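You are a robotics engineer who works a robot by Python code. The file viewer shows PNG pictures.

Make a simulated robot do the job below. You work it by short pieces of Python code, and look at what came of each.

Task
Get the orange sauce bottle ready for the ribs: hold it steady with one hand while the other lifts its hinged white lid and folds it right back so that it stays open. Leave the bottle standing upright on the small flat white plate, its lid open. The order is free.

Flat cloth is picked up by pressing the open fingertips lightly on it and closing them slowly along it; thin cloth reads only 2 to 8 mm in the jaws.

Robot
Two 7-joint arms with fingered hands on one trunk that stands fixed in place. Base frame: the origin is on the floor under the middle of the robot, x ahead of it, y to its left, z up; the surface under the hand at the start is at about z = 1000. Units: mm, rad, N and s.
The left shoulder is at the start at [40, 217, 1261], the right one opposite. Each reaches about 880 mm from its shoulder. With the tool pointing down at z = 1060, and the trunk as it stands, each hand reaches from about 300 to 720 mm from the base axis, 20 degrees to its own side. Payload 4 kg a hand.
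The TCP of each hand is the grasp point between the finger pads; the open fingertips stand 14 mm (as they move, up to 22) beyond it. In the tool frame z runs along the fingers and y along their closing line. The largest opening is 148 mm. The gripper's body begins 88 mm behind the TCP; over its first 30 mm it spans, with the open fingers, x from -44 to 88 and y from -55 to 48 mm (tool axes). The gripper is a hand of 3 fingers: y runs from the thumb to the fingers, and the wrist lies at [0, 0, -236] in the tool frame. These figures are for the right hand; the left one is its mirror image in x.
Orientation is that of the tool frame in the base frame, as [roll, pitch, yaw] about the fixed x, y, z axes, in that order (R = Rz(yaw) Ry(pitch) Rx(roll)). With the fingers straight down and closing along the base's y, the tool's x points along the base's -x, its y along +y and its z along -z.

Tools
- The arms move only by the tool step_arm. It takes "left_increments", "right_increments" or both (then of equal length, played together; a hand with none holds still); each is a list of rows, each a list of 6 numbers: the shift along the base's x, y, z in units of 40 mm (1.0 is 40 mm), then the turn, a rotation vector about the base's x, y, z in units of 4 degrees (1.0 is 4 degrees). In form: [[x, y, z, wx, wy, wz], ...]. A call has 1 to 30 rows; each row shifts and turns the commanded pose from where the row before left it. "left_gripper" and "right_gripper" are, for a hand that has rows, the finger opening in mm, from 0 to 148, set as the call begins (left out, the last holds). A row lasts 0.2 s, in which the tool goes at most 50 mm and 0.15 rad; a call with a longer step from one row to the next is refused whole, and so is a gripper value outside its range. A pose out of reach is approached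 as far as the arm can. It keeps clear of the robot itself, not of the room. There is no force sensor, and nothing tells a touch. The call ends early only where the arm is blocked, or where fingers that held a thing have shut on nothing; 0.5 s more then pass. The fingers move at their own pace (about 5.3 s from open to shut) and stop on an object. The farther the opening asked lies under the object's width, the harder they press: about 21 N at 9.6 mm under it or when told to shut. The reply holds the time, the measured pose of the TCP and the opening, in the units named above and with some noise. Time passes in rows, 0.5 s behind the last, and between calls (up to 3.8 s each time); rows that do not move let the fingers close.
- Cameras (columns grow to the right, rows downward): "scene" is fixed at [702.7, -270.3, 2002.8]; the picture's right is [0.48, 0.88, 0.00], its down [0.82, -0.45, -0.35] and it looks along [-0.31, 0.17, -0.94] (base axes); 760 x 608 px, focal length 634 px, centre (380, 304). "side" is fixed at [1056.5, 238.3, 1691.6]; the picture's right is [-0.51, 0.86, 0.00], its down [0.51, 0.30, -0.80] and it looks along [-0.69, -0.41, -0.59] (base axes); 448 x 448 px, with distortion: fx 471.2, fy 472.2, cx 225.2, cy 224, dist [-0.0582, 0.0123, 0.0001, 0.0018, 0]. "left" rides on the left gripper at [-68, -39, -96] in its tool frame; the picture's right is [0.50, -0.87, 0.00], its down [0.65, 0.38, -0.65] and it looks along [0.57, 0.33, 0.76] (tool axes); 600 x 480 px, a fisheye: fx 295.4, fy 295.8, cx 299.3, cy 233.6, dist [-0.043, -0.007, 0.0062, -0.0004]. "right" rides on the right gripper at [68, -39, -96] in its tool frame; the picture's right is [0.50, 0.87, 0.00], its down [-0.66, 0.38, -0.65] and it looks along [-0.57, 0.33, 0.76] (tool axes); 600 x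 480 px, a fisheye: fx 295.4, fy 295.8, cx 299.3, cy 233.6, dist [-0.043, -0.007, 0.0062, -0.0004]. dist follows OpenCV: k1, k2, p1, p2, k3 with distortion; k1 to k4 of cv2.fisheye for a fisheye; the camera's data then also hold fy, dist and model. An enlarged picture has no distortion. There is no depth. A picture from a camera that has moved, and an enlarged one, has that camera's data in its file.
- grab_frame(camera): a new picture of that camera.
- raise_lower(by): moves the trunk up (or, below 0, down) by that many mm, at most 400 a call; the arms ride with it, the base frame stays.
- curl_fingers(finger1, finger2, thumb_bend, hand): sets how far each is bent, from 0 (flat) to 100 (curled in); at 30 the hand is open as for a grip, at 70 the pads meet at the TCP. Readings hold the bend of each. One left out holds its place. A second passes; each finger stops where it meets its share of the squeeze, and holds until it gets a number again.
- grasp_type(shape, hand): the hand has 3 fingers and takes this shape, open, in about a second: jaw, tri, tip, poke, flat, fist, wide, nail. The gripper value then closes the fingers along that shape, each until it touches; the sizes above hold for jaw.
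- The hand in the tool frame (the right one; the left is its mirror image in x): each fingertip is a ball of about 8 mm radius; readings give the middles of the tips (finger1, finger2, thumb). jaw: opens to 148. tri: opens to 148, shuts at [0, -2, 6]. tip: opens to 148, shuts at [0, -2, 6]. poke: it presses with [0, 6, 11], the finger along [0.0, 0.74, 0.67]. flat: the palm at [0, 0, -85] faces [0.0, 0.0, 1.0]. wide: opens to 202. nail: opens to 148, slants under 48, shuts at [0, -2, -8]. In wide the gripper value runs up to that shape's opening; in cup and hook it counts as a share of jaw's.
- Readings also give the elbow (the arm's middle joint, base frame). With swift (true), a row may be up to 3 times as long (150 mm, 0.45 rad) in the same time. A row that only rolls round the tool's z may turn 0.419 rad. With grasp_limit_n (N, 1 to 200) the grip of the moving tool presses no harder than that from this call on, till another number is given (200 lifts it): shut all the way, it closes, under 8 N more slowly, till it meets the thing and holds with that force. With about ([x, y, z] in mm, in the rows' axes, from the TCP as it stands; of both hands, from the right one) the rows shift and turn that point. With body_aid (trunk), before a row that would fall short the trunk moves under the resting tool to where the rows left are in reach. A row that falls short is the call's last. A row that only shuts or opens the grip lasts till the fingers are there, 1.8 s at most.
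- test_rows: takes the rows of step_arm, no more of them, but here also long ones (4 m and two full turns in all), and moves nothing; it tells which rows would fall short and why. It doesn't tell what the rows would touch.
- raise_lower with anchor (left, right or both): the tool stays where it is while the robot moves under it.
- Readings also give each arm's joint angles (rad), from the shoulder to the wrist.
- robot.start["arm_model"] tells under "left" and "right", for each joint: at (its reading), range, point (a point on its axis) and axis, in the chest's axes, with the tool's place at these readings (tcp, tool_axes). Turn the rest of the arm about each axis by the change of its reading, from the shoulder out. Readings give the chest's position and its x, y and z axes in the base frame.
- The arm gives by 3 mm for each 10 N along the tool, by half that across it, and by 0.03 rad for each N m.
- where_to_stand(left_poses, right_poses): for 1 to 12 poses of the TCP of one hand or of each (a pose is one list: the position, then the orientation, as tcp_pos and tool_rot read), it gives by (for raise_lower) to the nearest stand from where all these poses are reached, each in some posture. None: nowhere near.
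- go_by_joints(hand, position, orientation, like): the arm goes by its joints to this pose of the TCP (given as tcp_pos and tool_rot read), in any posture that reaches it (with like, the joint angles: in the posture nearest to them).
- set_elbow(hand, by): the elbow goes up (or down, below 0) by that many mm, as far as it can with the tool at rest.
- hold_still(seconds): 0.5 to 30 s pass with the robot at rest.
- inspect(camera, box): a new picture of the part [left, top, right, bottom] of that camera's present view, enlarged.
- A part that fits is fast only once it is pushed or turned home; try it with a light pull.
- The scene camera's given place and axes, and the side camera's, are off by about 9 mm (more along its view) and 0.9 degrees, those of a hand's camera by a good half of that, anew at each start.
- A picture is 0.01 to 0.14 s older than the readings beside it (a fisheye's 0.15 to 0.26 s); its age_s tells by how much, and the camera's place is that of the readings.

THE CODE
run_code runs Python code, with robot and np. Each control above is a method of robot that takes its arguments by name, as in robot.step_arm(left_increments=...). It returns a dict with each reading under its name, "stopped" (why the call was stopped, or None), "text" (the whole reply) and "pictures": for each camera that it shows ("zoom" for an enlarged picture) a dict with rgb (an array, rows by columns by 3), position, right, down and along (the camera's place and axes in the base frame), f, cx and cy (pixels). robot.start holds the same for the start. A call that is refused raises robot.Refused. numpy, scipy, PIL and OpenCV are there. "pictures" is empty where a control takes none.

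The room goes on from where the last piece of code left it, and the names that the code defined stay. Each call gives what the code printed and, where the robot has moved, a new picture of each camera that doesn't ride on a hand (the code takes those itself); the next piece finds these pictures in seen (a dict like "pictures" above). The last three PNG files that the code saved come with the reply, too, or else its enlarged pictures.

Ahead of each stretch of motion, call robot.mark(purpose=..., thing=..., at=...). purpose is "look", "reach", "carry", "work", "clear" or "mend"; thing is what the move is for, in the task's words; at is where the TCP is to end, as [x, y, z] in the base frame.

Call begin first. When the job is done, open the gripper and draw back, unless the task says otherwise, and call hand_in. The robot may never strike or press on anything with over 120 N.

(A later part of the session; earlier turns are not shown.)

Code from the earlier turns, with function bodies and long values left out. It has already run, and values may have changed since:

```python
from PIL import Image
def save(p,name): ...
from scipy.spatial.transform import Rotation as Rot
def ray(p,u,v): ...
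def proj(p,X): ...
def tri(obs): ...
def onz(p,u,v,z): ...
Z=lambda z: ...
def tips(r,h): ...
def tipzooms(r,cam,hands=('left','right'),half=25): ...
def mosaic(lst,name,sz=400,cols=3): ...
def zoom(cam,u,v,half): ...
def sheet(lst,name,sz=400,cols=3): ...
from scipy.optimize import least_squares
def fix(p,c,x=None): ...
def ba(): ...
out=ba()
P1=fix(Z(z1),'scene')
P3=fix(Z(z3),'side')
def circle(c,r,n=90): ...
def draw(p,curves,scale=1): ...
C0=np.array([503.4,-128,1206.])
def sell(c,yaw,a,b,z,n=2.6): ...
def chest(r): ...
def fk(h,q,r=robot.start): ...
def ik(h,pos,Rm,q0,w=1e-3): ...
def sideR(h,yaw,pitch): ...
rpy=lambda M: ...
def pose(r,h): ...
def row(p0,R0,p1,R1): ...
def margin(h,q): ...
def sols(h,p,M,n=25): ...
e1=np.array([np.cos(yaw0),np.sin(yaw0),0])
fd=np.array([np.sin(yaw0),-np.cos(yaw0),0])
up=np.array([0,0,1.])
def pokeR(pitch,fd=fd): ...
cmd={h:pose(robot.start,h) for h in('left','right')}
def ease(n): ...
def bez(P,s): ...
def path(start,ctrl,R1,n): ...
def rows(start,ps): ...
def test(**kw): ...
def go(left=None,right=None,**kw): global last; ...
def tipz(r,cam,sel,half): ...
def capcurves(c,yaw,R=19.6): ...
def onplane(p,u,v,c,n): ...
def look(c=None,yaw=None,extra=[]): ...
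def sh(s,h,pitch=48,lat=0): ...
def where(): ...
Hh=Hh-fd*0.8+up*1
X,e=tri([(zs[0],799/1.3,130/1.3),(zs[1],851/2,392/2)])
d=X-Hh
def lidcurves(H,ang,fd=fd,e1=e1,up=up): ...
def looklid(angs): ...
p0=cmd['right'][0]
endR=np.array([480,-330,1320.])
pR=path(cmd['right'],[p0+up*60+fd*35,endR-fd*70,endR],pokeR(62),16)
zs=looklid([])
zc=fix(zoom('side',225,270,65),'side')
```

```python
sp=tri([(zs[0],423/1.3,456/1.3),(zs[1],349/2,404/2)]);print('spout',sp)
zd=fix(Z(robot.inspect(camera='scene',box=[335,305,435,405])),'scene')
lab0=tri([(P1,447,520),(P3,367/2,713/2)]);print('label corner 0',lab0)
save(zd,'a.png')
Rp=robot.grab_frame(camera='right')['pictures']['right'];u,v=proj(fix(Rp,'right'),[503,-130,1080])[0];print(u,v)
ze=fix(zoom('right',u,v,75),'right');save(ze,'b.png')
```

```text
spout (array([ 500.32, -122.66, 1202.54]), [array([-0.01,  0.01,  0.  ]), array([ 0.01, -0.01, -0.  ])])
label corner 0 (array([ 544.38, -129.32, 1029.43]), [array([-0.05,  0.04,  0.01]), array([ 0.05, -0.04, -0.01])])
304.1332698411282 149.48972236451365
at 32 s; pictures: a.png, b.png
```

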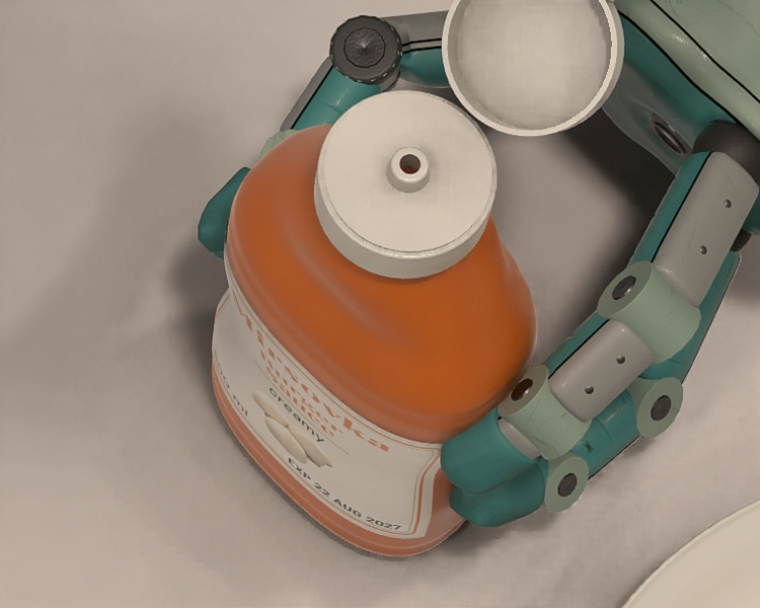

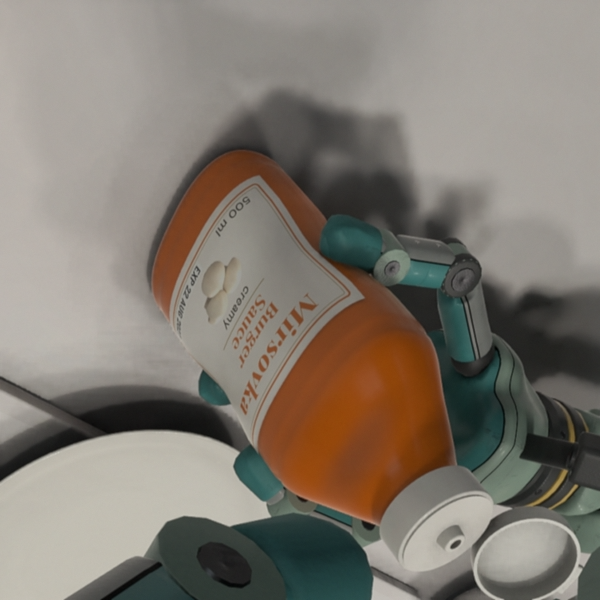

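```python
lab1=tri([(zd,426,537),(zc,274/2,702/2)]);print(lab1)
# bottle frame: x=e1, y=-fd, z=up, origin base centre
B0=np.stack([e1,-fd,up],1);O0=np.array([C0[0],C0[1],1000.])
la=B0.T@(lab0[0]-O0);lb=la*[-1,1,1];print(la)
obs=[(la,zd,426,537),(la,zc,274/2,702/2),(lb,ze,259,175),('sp',zs[0],423/1.3,456/1.3),('sp',zs[1],349/2,404/2),('sp',ze,456,544)]
def fitpose(obs,O,B,hs=None):
    def res(x):
        M=Rot.from_rotvec(x[3:6]).as_matrix()@B;r=[]
        for q,p,u,v in obs:
            q=np.array([0,0,x[6] if hs is None else hs]) if isinstance(q,str) else q
            X=x[:3]+M@q;o,d=ray(p,u,v);r+=list((X-o)-d*((X-o)@d))
        r.append(1e-3*(x[6]-201));r.append(x[5]*5)
        return r
    s=least_squares(res,np.r_[O,0,0,0,201]);print('res',np.abs(s.fun).max(),'hs',s.x[6],'rot',np.degrees(B.T@s.x[3:6]))
    return s.x[:3],Rot.from_rotvec(s.x[3:6]).as_matrix()@B
O1,B1=fitpose(obs,O0,B0);print(O1,B1)
X,e=tri([(zs[0],732/1.3,204/1.3),(zs[1],733/2,422/2)]);d=B1.T@(X-O1)-[0,19.6,196];print('lid angle',np.degrees(np.arctan2(d[2],-d[1]))-3.3,d)
pl,Ml=pose(last,'left');Ob=Ml.T@(O1-pl);Bb=Ml.T@B1;print(Ob,Bb)
PC=out['plate'][:2]
for yw in(16.5,30,40):
    Bt=Rot.from_euler('z',yw,degrees=True).as_matrix();Mt=Bt@Bb.T;pt=np.r_[PC,1021]-Mt@Ob
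    q,e=ik('left',pt,Mt,np.array(last['left_joint angles']),1e-2);print(yw,pt,Mt[:,2],q,e,'\n',fk('left',q)[0][3:].round())
```

```text
(array([ 545.91, -136.37, 1031.26]), [array([-0.17,  0.15,  0.05]), array([ 0.17, -0.15, -0.05])])
[ 38.92 -12.91  29.43]
res 0.4466164593165445 hs 201.86284407728814 rot [-4.49 -0.31  0.56]
[ 505.53 -137.75 1000.3 ] [[ 0.96 -0.29 -0.03]
 [ 0.29  0.95  0.07]
 [ 0.01 -0.08  1.  ]]
lid angle 144.82188689557785 [ 8.14 38.29 23.81]
[ 79.04 -19.15  13.61] [[-0.01  0.17 -0.99]
 [ 1.   -0.01 -0.01]
 [-0.02 -0.99 -0.17]]
16.5 [ 696.17  -56.36 1101.05] [ 0.26 -0.95 -0.17] [ 1.51  0.27 -1.96  0.89 -2.56 -0.82 -0.12] 0.0006208895268519235 
 [[ 398.  289. 1228.]
 [ 486.  266. 1204.]
 [ 634.  168. 1140.]
 [ 648.  115. 1131.]
 [ 696.  -56. 1101.]]
30 [ 694.31  -52.09 1101.05] [ 0.48 -0.86 -0.17] [ 1.5   0.4  -1.86  1.25 -2.38 -0.29 -0.62] 0.00036800714362845066 
 [[ 387.  332. 1227.]
 [ 465.  287. 1200.]
 [ 581.  151. 1140.]
 [ 608.  104. 1131.]
 [ 694.  -52. 1101.]]
40 [ 692.33  -49.27 1101.05] [ 0.62 -0.77 -0.17] [ 1.25  0.44 -1.41  1.44 -2.47  0.2  -1.05] 4.034484071082648e-05 
 [[ 367.  345. 1155.]
 [ 440.  288. 1144.]
 [ 546.  131. 1140.]
 [ 580.   89. 1131.]
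 [ 692.  -49. 1101.]]
at 32 s; pictures: none, as the robot has not moved
```

```python
Bt=Rot.from_euler('z',27,degrees=True).as_matrix();Mt=Bt@Bb.T
Mc=Mt@Ml.T@cmd['left'][1]
offL=np.array([-1.5,1.3,0.])
def onplate(z): return np.r_[PC,z]-Mt@Ob-offL
p0=cmd['left'][0];p1=onplate(1032)
pL=path(cmd['left'],[p0+up*95,p1+up*65,p1],Mc,22)
for p,M in pL:
    b=p+M@Ob;print(round(np.linalg.norm(b[:2]-PC)),round(b[2]),end=' | ')
t=test(left=pL+[(onplate(1015),Mc)]);print(t)
if t.startswith('every'):
    robot.mark(purpose='carry',thing='orange sauce bottle',at=[float(a) for a in onplate(1020)])
    r=go(left=pL)
    def lookb():
        o=[]
        for cam,half,nm,sc in(('scene',75,'a.png',1.5),('side',85,'b.png',2)):
            u,v=proj(fix(robot.start['pictures'][cam],cam),np.r_[PC,1110])[0]
            z=fix(zoom(cam,u,v,half),cam);o.append(z);Image.fromarray(draw(z,[],sc)).save(nm)
        return o
    zs=lookb()
    Lp=robot.grab_frame(camera='left')['pictures']['left'];Image.fromarray(draw(Lp,[],1.6)).save('c.png')
```

```text
186 1002 | 185 1009 | 182 1018 | 178 1027 | 172 1036 | 163 1045 | 152 1053 | 140 1061 | 125 1067 | 109 1071 | 93 1074 | 76 1075 | 60 1074 | 46 1072 | 33 1069 | 22 1064 | 14 1059 | 7 1053 | 4 1047 | 2 1041 | 2 1036 | 2 1032 | every row is in reach
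left fingertips at the last pose, as now bent (base frame): [[723.0, -49.0, 1124.0], [718.0, -41.0, 1071.0], [643.0, -83.0, 1095.0]]
t: 36.9
left_tcp_pos: [695.5, -52.9, 1112.9]
left_tool_rot: [-3.099, 1.403, 2.073]
left_opening: 79.3
left_shape: jaw
left_bend: [55.0, 54.0, 45.0]
left_fingertips: [[-28.6, 25.7, 3.6], [28.1, 26.7, 3.7], [0.1, -59.3, 5.2]]
left_joint angles: [1.602, 0.379, -2.019, 1.251, -2.175, -0.415, -0.658]
left_elbow: [391.4, 325.6, 1258.8]
right_tcp_pos: [478.2, -328.6, 1320.8]
right_tool_rot: [2.651, -0.005, -2.859]
right_opening: 0.0
right_shape: poke
right_bend: [78.0, 78.0, 90.0]
right_fingertips: [[17.5, 8.7, -32.7], [-15.4, 9.3, -32.9], [-0.4, -0.4, 5.6]]
right_joint angles: [-0.756, 2.339, 0.976, 1.115, -1.463, 2.334, 0.773]
right_elbow: [240.6, -462.2, 1445.5]
left joints allow a turn about the tool's z of: [2.793, -3.665]
trunk travel left (down, up): [-431.0, 75.0]
chest position: [7.0, -1.3, 1260.3]
chest axes: [[1.0, 0.0, -0.0058], [0.0, 1.0, 0.0012], [0.0058, -0.0012, 1.0]]
left err [-0.81  1.4   0.85] [ 0.07  0.12 -0.08]
right err [-1.8  1.4  0.8] [ 0.02  0.31 -0.31]
at 37 s; pictures: scene, side, a.png, b.png, c.png
```

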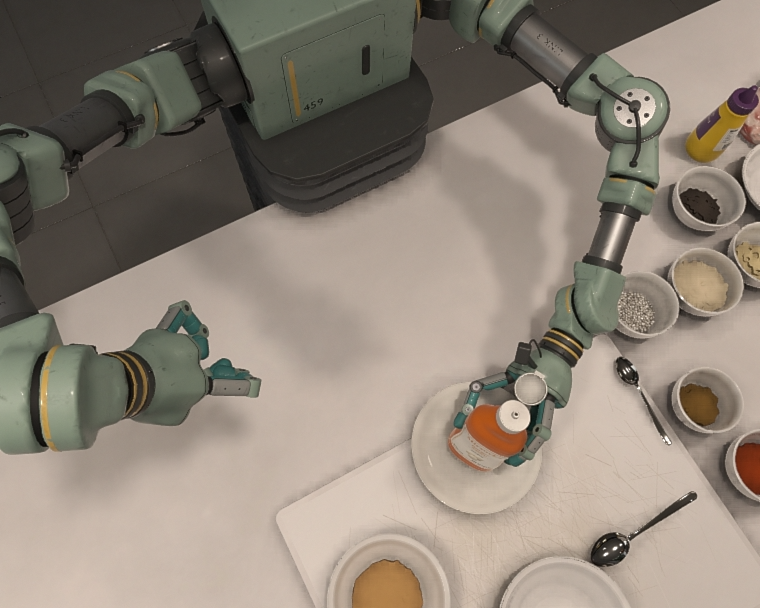

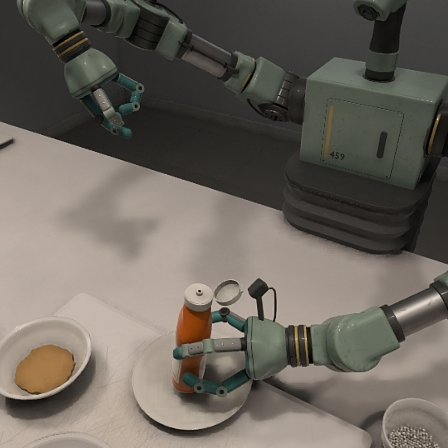

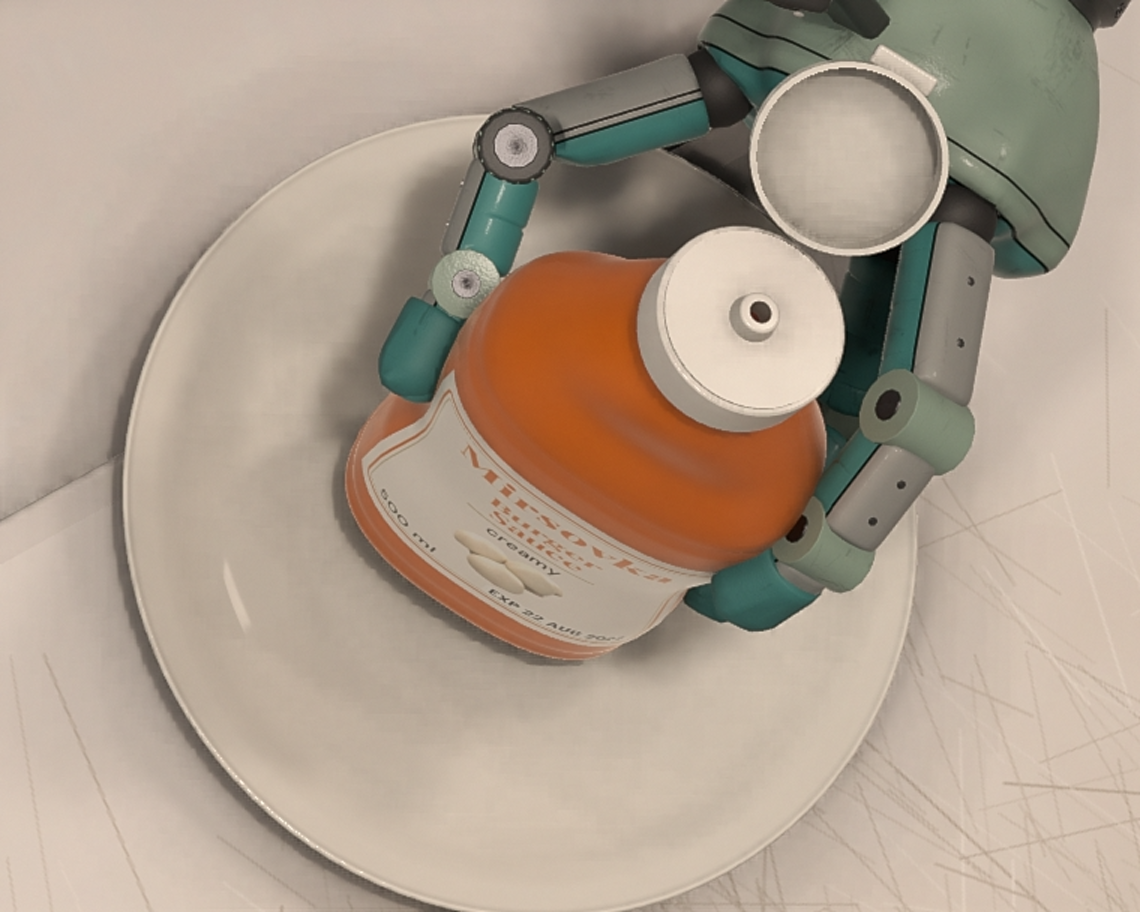

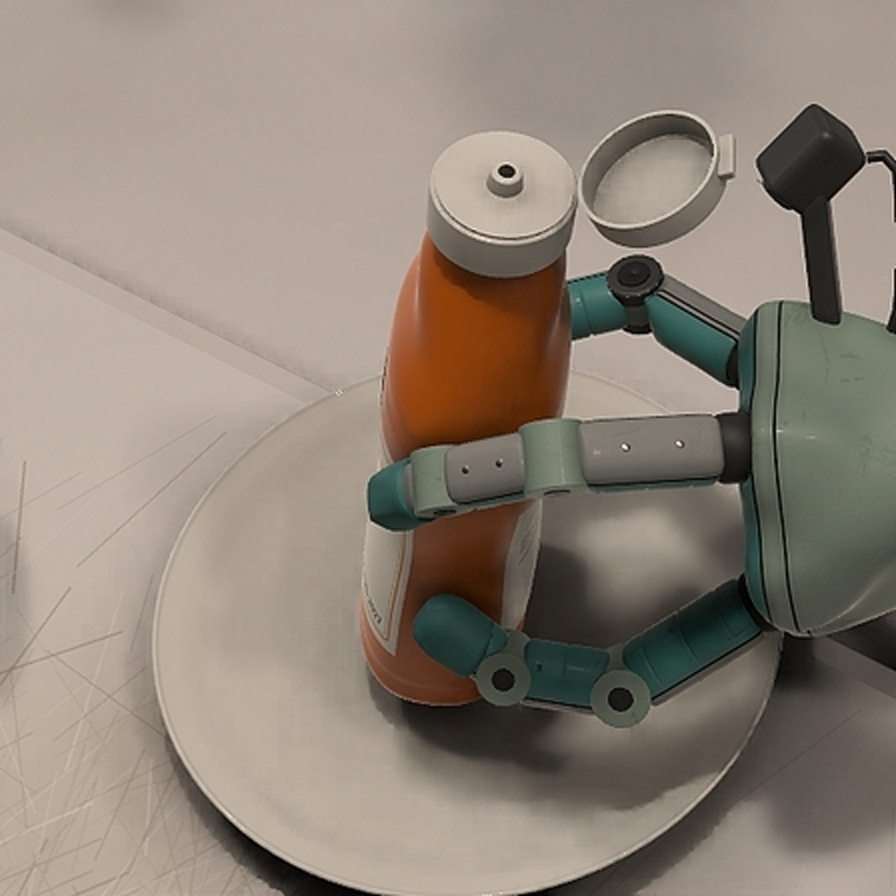

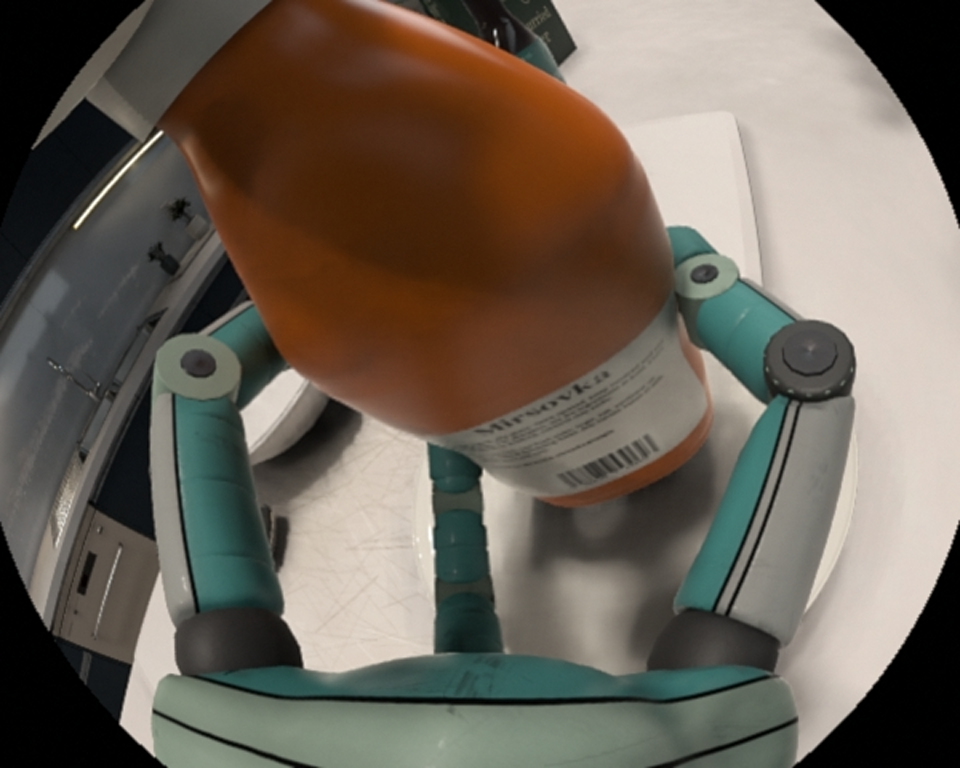

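```python
obs=[(la,zs[1],395/2,658/2),(lb,zs[0],360/1.5,458/1.5),('sp',zs[0],760/1.5,313/1.5),('sp',zs[1],507/2,171/2)]
O2,B2=fitpose(obs,np.r_[PC,1032],Bt,201.9);print(O2,B2,np.degrees(np.arccos(B2[2,2])))
pl,Ml=pose(last,'left');print(Ml.T@(O2-pl),Ob)
def bodycurves(O,B):
    return [sell([0,0],0,a,b,z)@B.T+O for a,b,z in[(38,23.5,3),(41,25.5,125)]]+[circle([0,0,196],19.6)@B.T+O]
Image.fromarray(draw(zs[0],bodycurves(O2,B2)+[circle(out['plate'][:3],98.9)],1.5)).save('a.png')
Image.fromarray(draw(zs[1],bodycurves(O2,B2)+[circle(out['plate'][:3],98.9)],2)).save('b.png')
```

```text
res 0.4068207622160003 hs 201.0 rot [-8.48  2.96  2.92]
[ 679.2   -71.41 1030.17] [[ 0.87 -0.5  -0.02]
 [ 0.49  0.86  0.15]
 [-0.06 -0.15  0.99]] 8.983992685758315
[ 80.17 -22.24  23.05] [ 79.04 -19.15  13.61]
at 37 s; pictures: a.png, b.png
```

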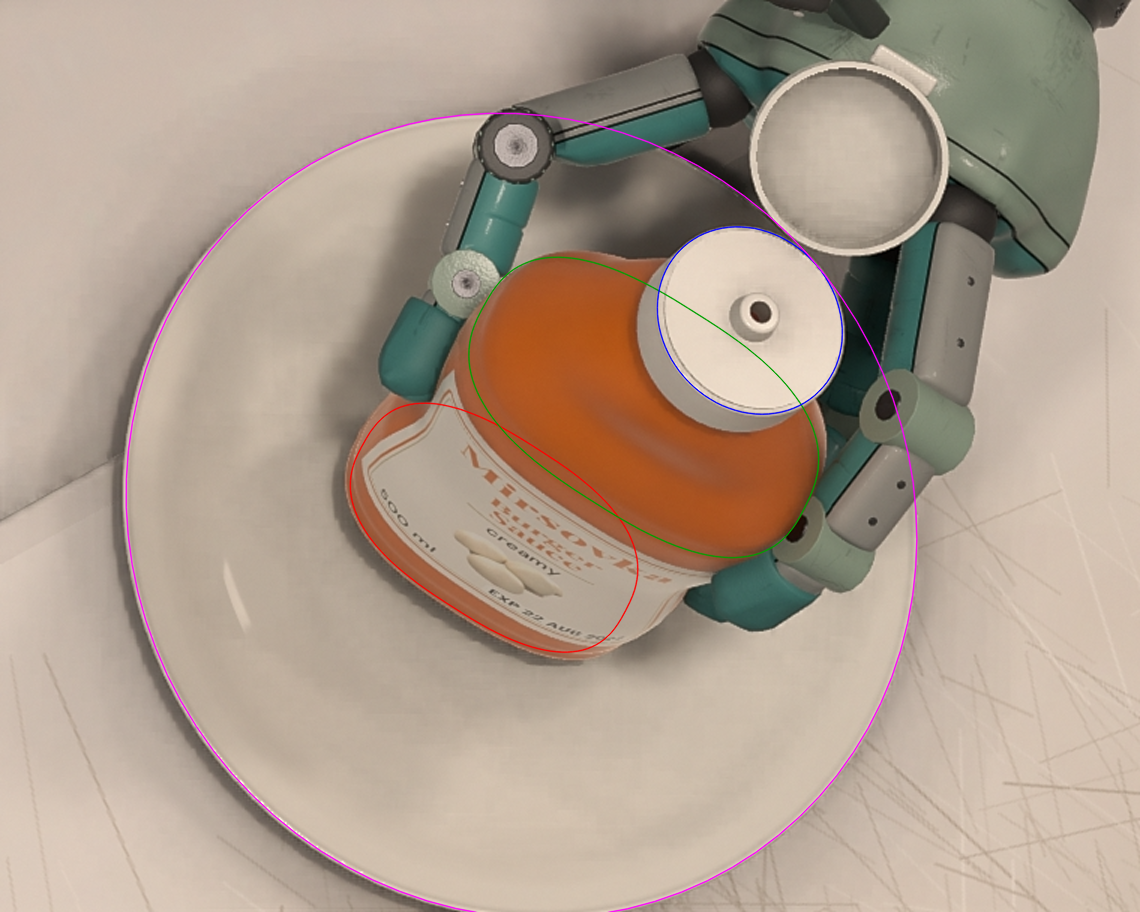

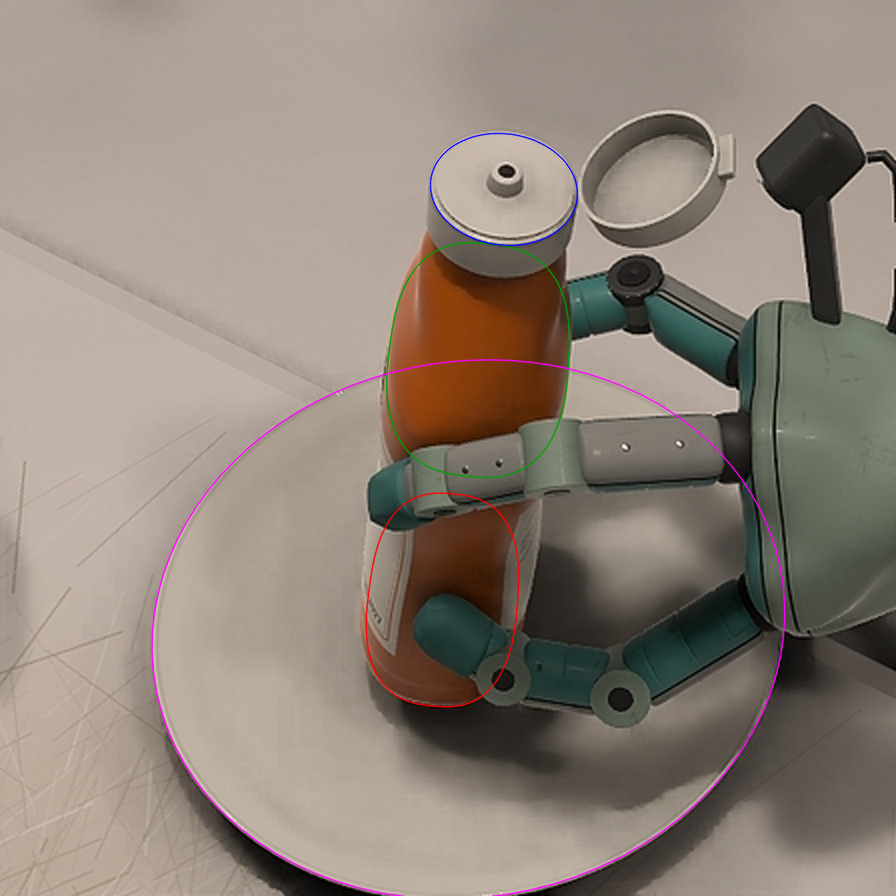

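```python
def retarget(O,B):
    global Ob,Bb,Mt,Mc,offL,Bt
    pl,Ml=pose(last,'left');Ob=Ml.T@(O-pl);Bb=Ml.T@B
    Bt=Rot.from_euler('z',np.arctan2(B[1,0],B[0,0])).as_matrix()
    Mt=Bt@Bb.T;Mc=Mt@Ml.T@cmd['left'][1];offL=pl-cmd['left'][0]
retarget(O2,B2)
pL=path(cmd['left'],[onplate(1024)],Mc,7)
t=test(left=pL);print(t)
if t.startswith('every'):
    robot.mark(purpose='carry',thing='orange sauce bottle',at=[float(a) for a in onplate(1020)])
    r=go(left=pL)
    def lookb():
        o=[];pl,Ml=pose(last,'left');print('base',pl+Ml@Ob)
        for cam,half,nm,sc in(('scene',75,'a.png',1.5),('side',85,'b.png',2)):
            u,v=proj(fix(robot.start['pictures'][cam],cam),np.r_[PC,1110])[0]
            z=fix(zoom(cam,u,v,half),cam);o.append(z);Image.fromarray(draw(z,bodycurves(pl+Ml@Ob,Ml@Bb),sc)).save(nm)
        Lp=robot.grab_frame(camera='left')['pictures']['left'];Image.fromarray(draw(Lp,[],1.6)).save('c.png')
        return o
    zs=lookb()
```

```text
every row is in reach
left fingertips at the last pose, as now bent (base frame): [[723.0, -56.0, 1134.0], [718.0, -39.0, 1081.0], [644.0, -86.0, 1104.0]]
t: 39.0
left_tcp_pos: [695.5, -57.8, 1107.6]
left_tool_rot: [3.022, 1.252, 1.917]
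left_opening: 79.3
left_shape: jaw
left_bend: [55.0, 54.0, 45.0]
left_fingertips: [[-28.6, 25.7, 3.6], [28.1, 26.7, 3.7], [0.1, -59.3, 5.2]]
left_joint angles: [1.735, 0.319, -2.185, 1.262, -2.218, -0.363, -0.545]
left_elbow: [395.6, 308.4, 1302.9]
right_tcp_pos: [478.1, -328.5, 1320.9]
right_tool_rot: [2.651, -0.005, -2.859]
right_opening: 0.0
right_shape: poke
right_bend: [78.0, 78.0, 90.0]
right_fingertips: [[17.5, 8.7, -32.7], [-15.4, 9.3, -32.9], [-0.4, -0.4, 5.6]]
right_joint angles: [-0.756, 2.339, 0.976, 1.115, -1.463, 2.334, 0.773]
right_elbow: [240.6, -462.2, 1445.5]
left joints allow a turn about the tool's z of: [2.793, -3.665]
trunk travel left (down, up): [-431.0, 75.0]
chest position: [6.9, -1.4, 1260.3]
chest axes: [[1.0, 0.0, -0.0058], [0.0, 1.0, 0.0013], [0.0058, -0.0013, 1.0]]
left err [-0.94  0.15  0.29] [-0.01  0.19  0.28]
right err [-1.9  1.5  0.9] [ 0.02  0.31 -0.31]
base [ 677.02  -63.53 1023.46]
at 39 s; pictures: scene, side, a.png, b.png, c.png
```

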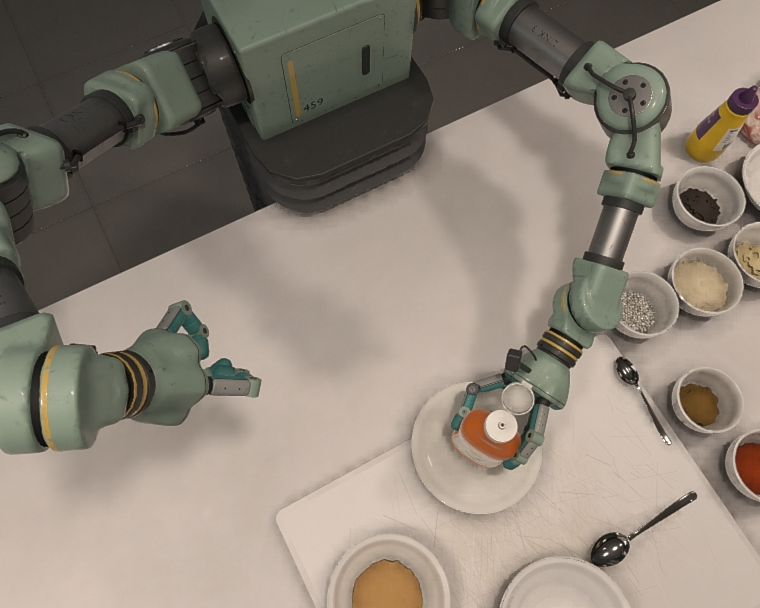

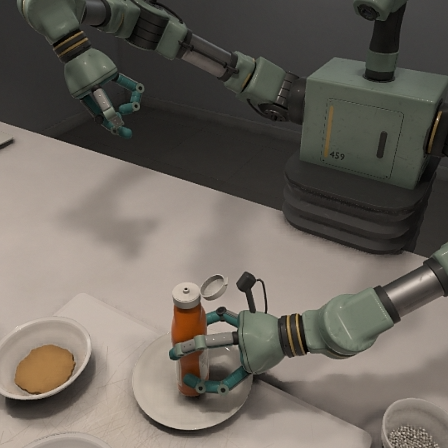

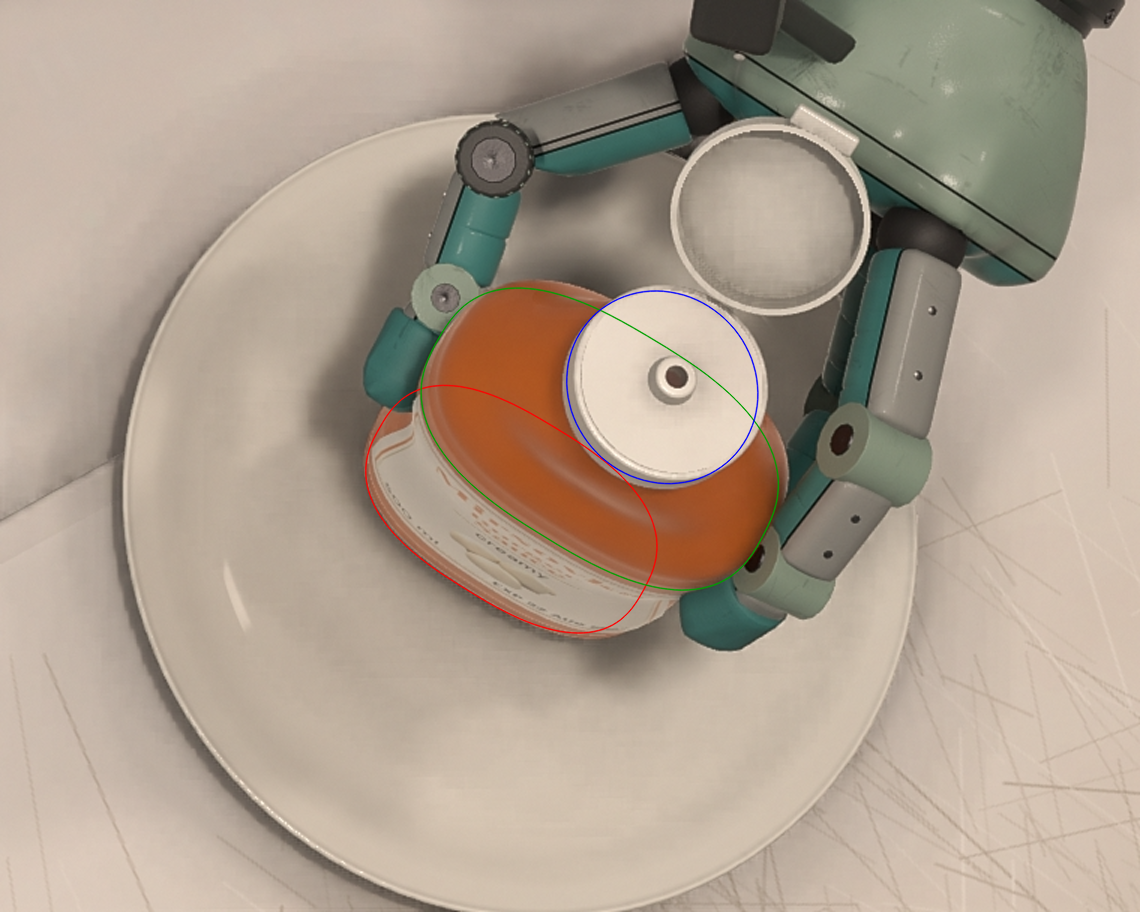

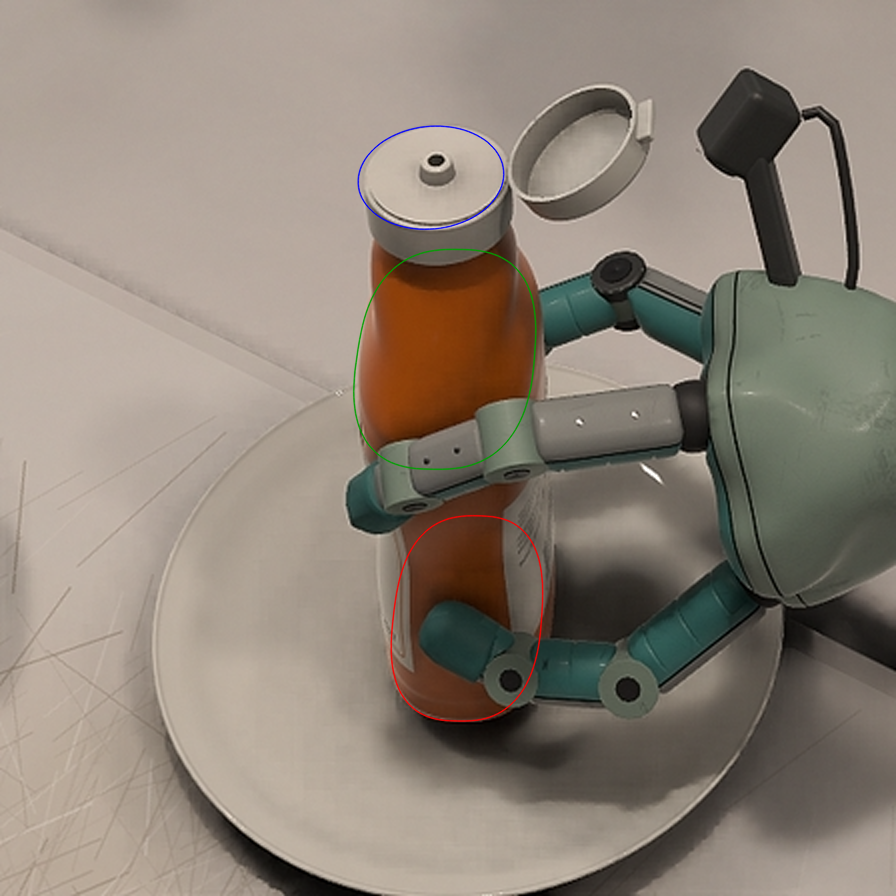

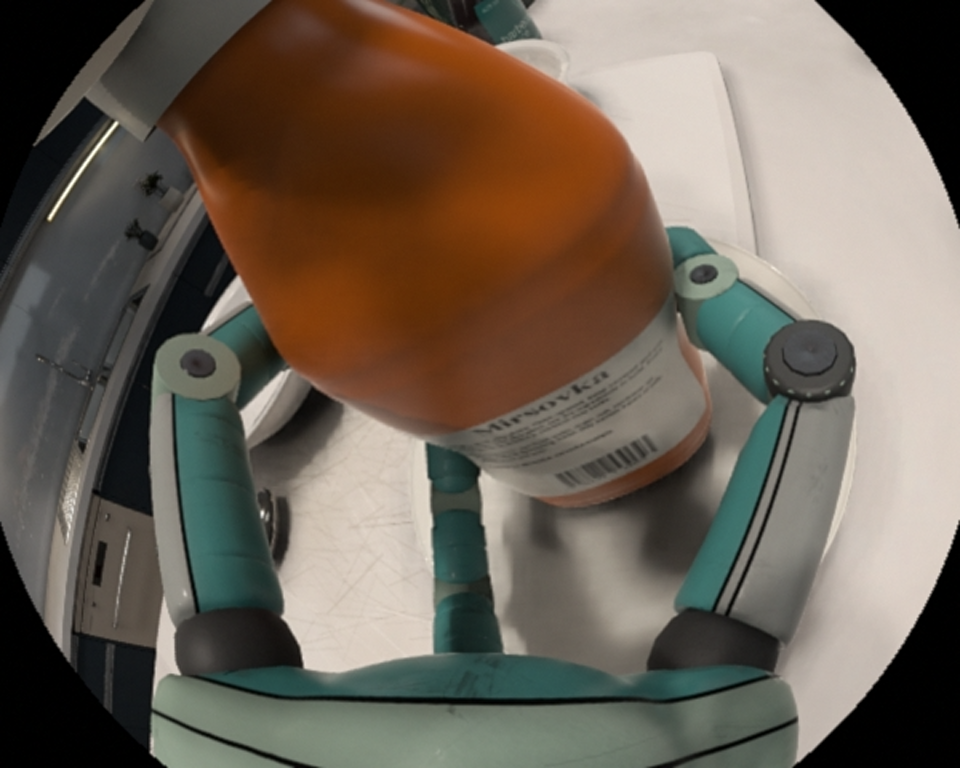

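```python
obs=[(la,zs[1],412/2,671/2),(lb,zs[0],371/1.5,447/1.5),('sp',zs[0],677/1.5,377/1.5),('sp',zs[1],437/2,160/2)]
O3,B3=fitpose(obs,np.r_[PC,1024],Bt,201.9);print(O3)
pL=path(cmd['left'],[onplate(1017.5)],Mc,5)
robot.mark(purpose='carry',thing='orange sauce bottle',at=[float(a) for a in onplate(1017.5)])
r=go(left=pL);zs=lookb()
```

```text
res 0.26256925260139496 hs 201.0 rot [-0.14  0.16 -0.53]
[ 676.91  -61.78 1024.25]
t: 40.7
left_tcp_pos: [693.6, -56.1, 1100.9]
left_tool_rot: [3.03, 1.252, 1.922]
left_opening: 78.9
left_shape: jaw
left_bend: [55.0, 54.0, 45.0]
left_fingertips: [[-28.6, 25.7, 3.6], [28.1, 26.7, 3.7], [0.1, -59.3, 5.2]]
left_joint angles: [1.719, 0.319, -2.18, 1.257, -2.218, -0.363, -0.555]
left_elbow: [394.3, 308.9, 1295.7]
right_tcp_pos: [477.8, -328.6, 1321.0]
right_tool_rot: [2.651, -0.005, -2.859]
right_opening: 0.0
right_shape: poke
right_bend: [78.0, 78.0, 90.0]
right_fingertips: [[17.5, 8.7, -32.7], [-15.4, 9.3, -32.9], [-0.4, -0.4, 5.6]]
right_joint angles: [-0.756, 2.339, 0.976, 1.115, -1.463, 2.334, 0.773]
right_elbow: [240.6, -462.2, 1445.5]
left joints allow a turn about the tool's z of: [2.793, -3.665]
trunk travel left (down, up): [-431.0, 75.0]
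chest position: [6.6, -1.3, 1260.4]
chest axes: [[1.0, 0.0, -0.0055], [0.0, 1.0, 0.0012], [0.0055, -0.0012, 1.0]]
left err [-2.84  1.85  0.09] [-0.06  0.33  0.13]
right err [-2.2  1.4  1. ] [ 0.02  0.31 -0.31]
base [ 674.9   -61.86 1016.81]
at 41 s; pictures: scene, side, a.png, b.png, c.png
```

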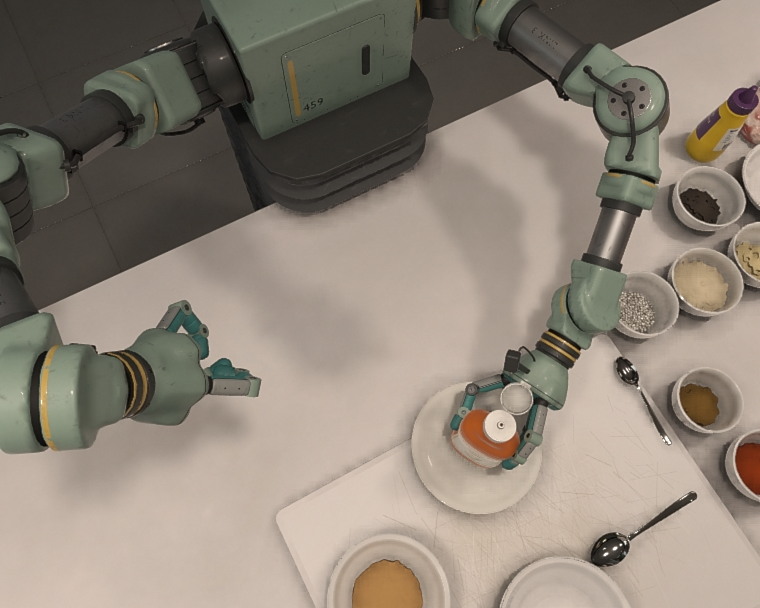

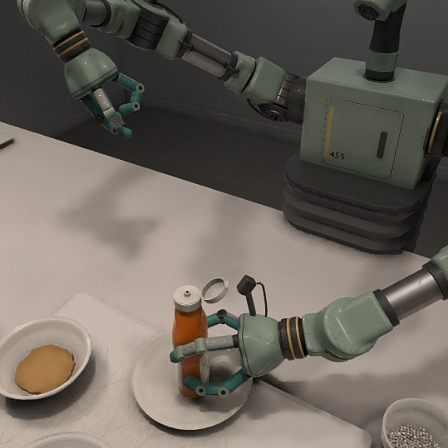

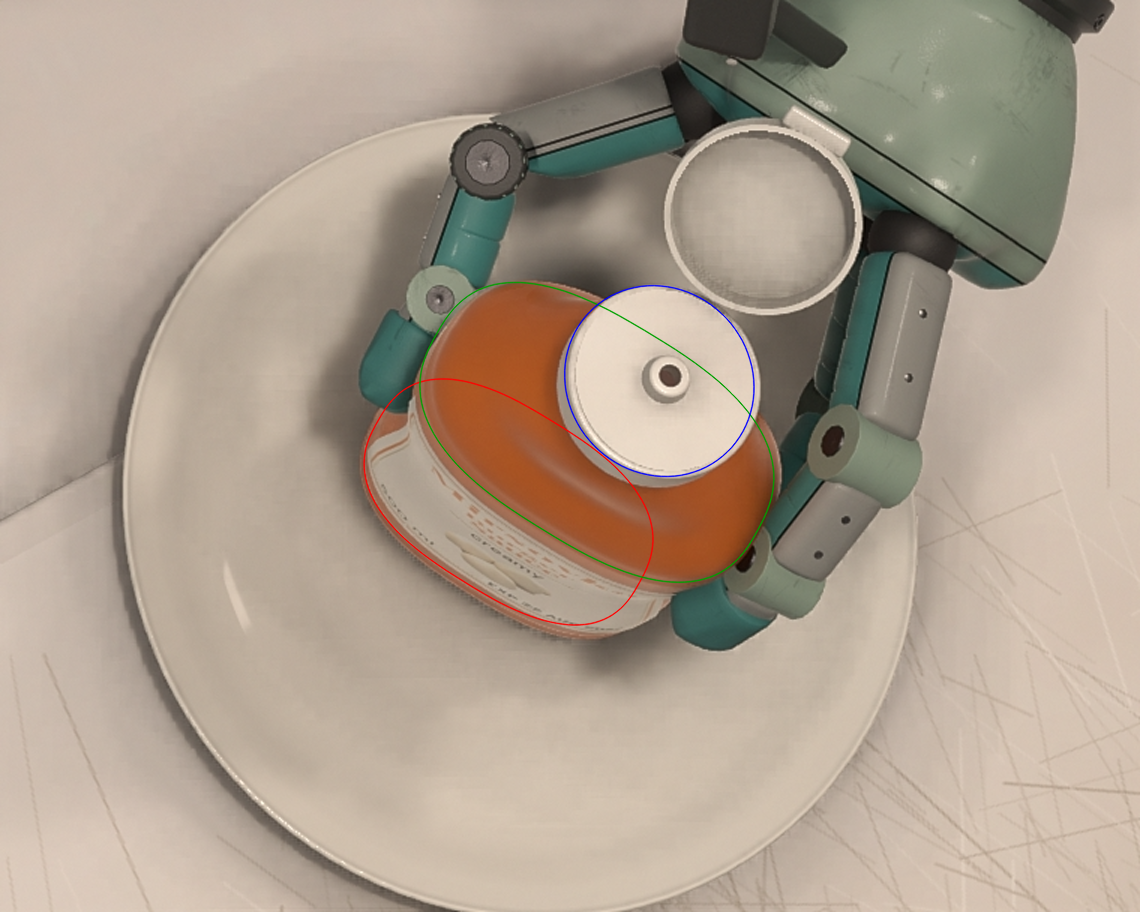

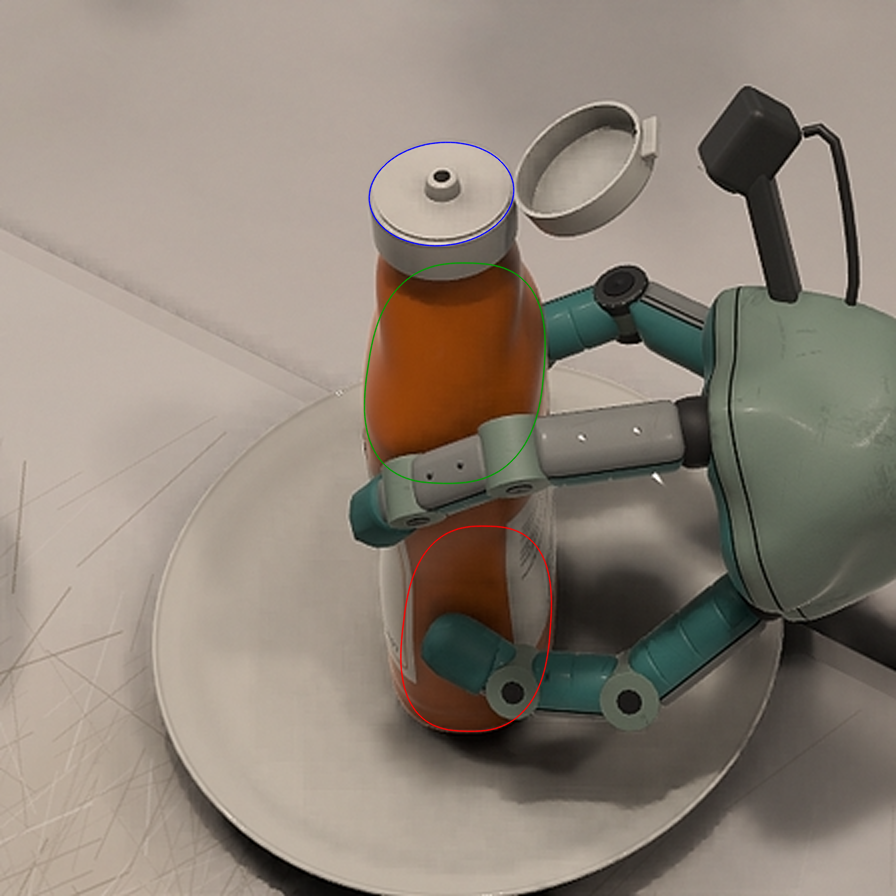

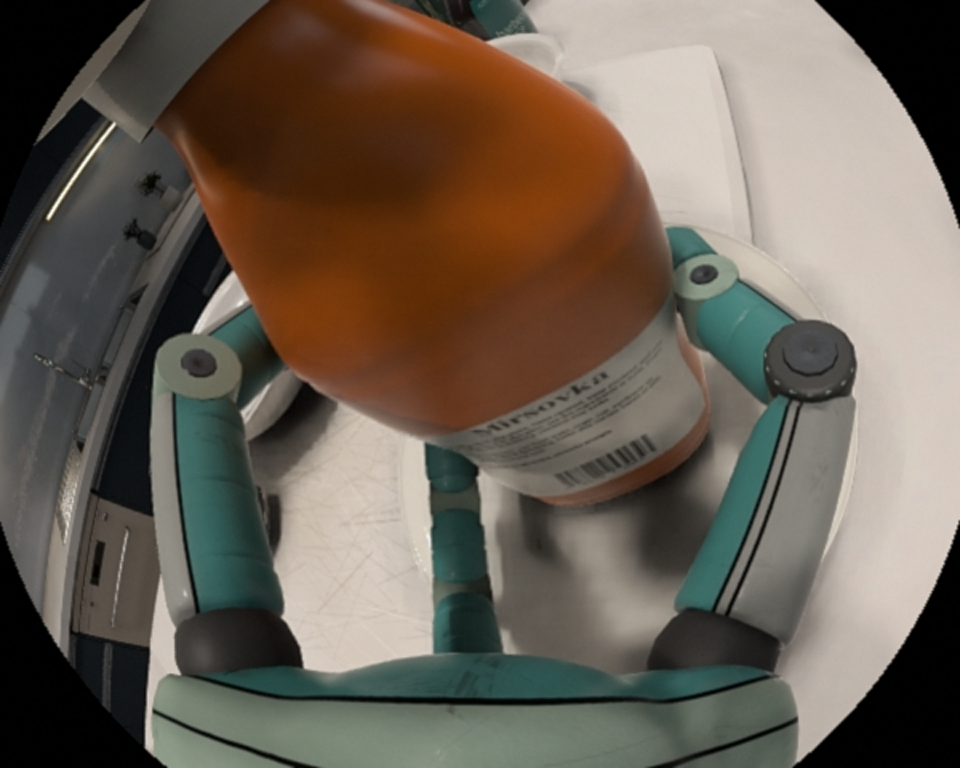

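```python
print(tri([(zs[0],670/1.5,375/1.5),(zs[1],442/2,176/2)]))
pL=path(cmd['left'],[onplate(1013)],Mc,4)
robot.mark(purpose='carry',thing='orange sauce bottle',at=[float(a) for a in onplate(1013)])
r=go(left=pL);zs=lookb()
```

```text
(array([ 676.  ,  -60.51, 1219.67]), [array([-0.11,  0.09,  0.03]), array([ 0.11, -0.09, -0.03])])
t: 41.9
left_tcp_pos: [695.0, -56.4, 1100.4]
left_tool_rot: [3.036, 1.254, 1.928]
left_opening: 78.1
left_shape: jaw
left_bend: [55.0, 54.0, 45.0]
left_fingertips: [[-27.9, 25.9, 4.2], [27.0, 27.6, 4.4], [0.1, -59.3, 5.2]]
left_joint angles: [1.716, 0.319, -2.178, 1.257, -2.217, -0.363, -0.557]
left_elbow: [391.8, 305.6, 1294.3]
right_tcp_pos: [478.8, -329.4, 1322.3]
right_tool_rot: [2.651, -0.004, -2.859]
right_opening: 0.0
right_shape: poke
right_bend: [78.0, 78.0, 90.0]
right_fingertips: [[17.5, 8.7, -32.7], [-15.4, 9.3, -32.9], [-0.4, -0.4, 5.6]]
right_joint angles: [-0.757, 2.34, 0.976, 1.114, -1.463, 2.334, 0.771]
right_elbow: [240.6, -462.2, 1445.5]
left joints allow a turn about the tool's z of: [2.793, -3.665]
trunk travel left (down, up): [-431.0, 75.0]
chest position: [6.4, -2.3, 1259.3]
chest axes: [[1.0, 0.0, -0.005], [0.0, 1.0, 0.0013], [0.005, -0.0013, 1.0]]
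left err [-1.44  1.55  4.09] [-0.21  0.39  0.15]
right err [-1.2  0.6  2.3] [ 0.04  0.25 -0.31]
base [ 676.22  -62.37 1016.35]
at 42 s; pictures: scene, side, a.png, b.png, c.png
```

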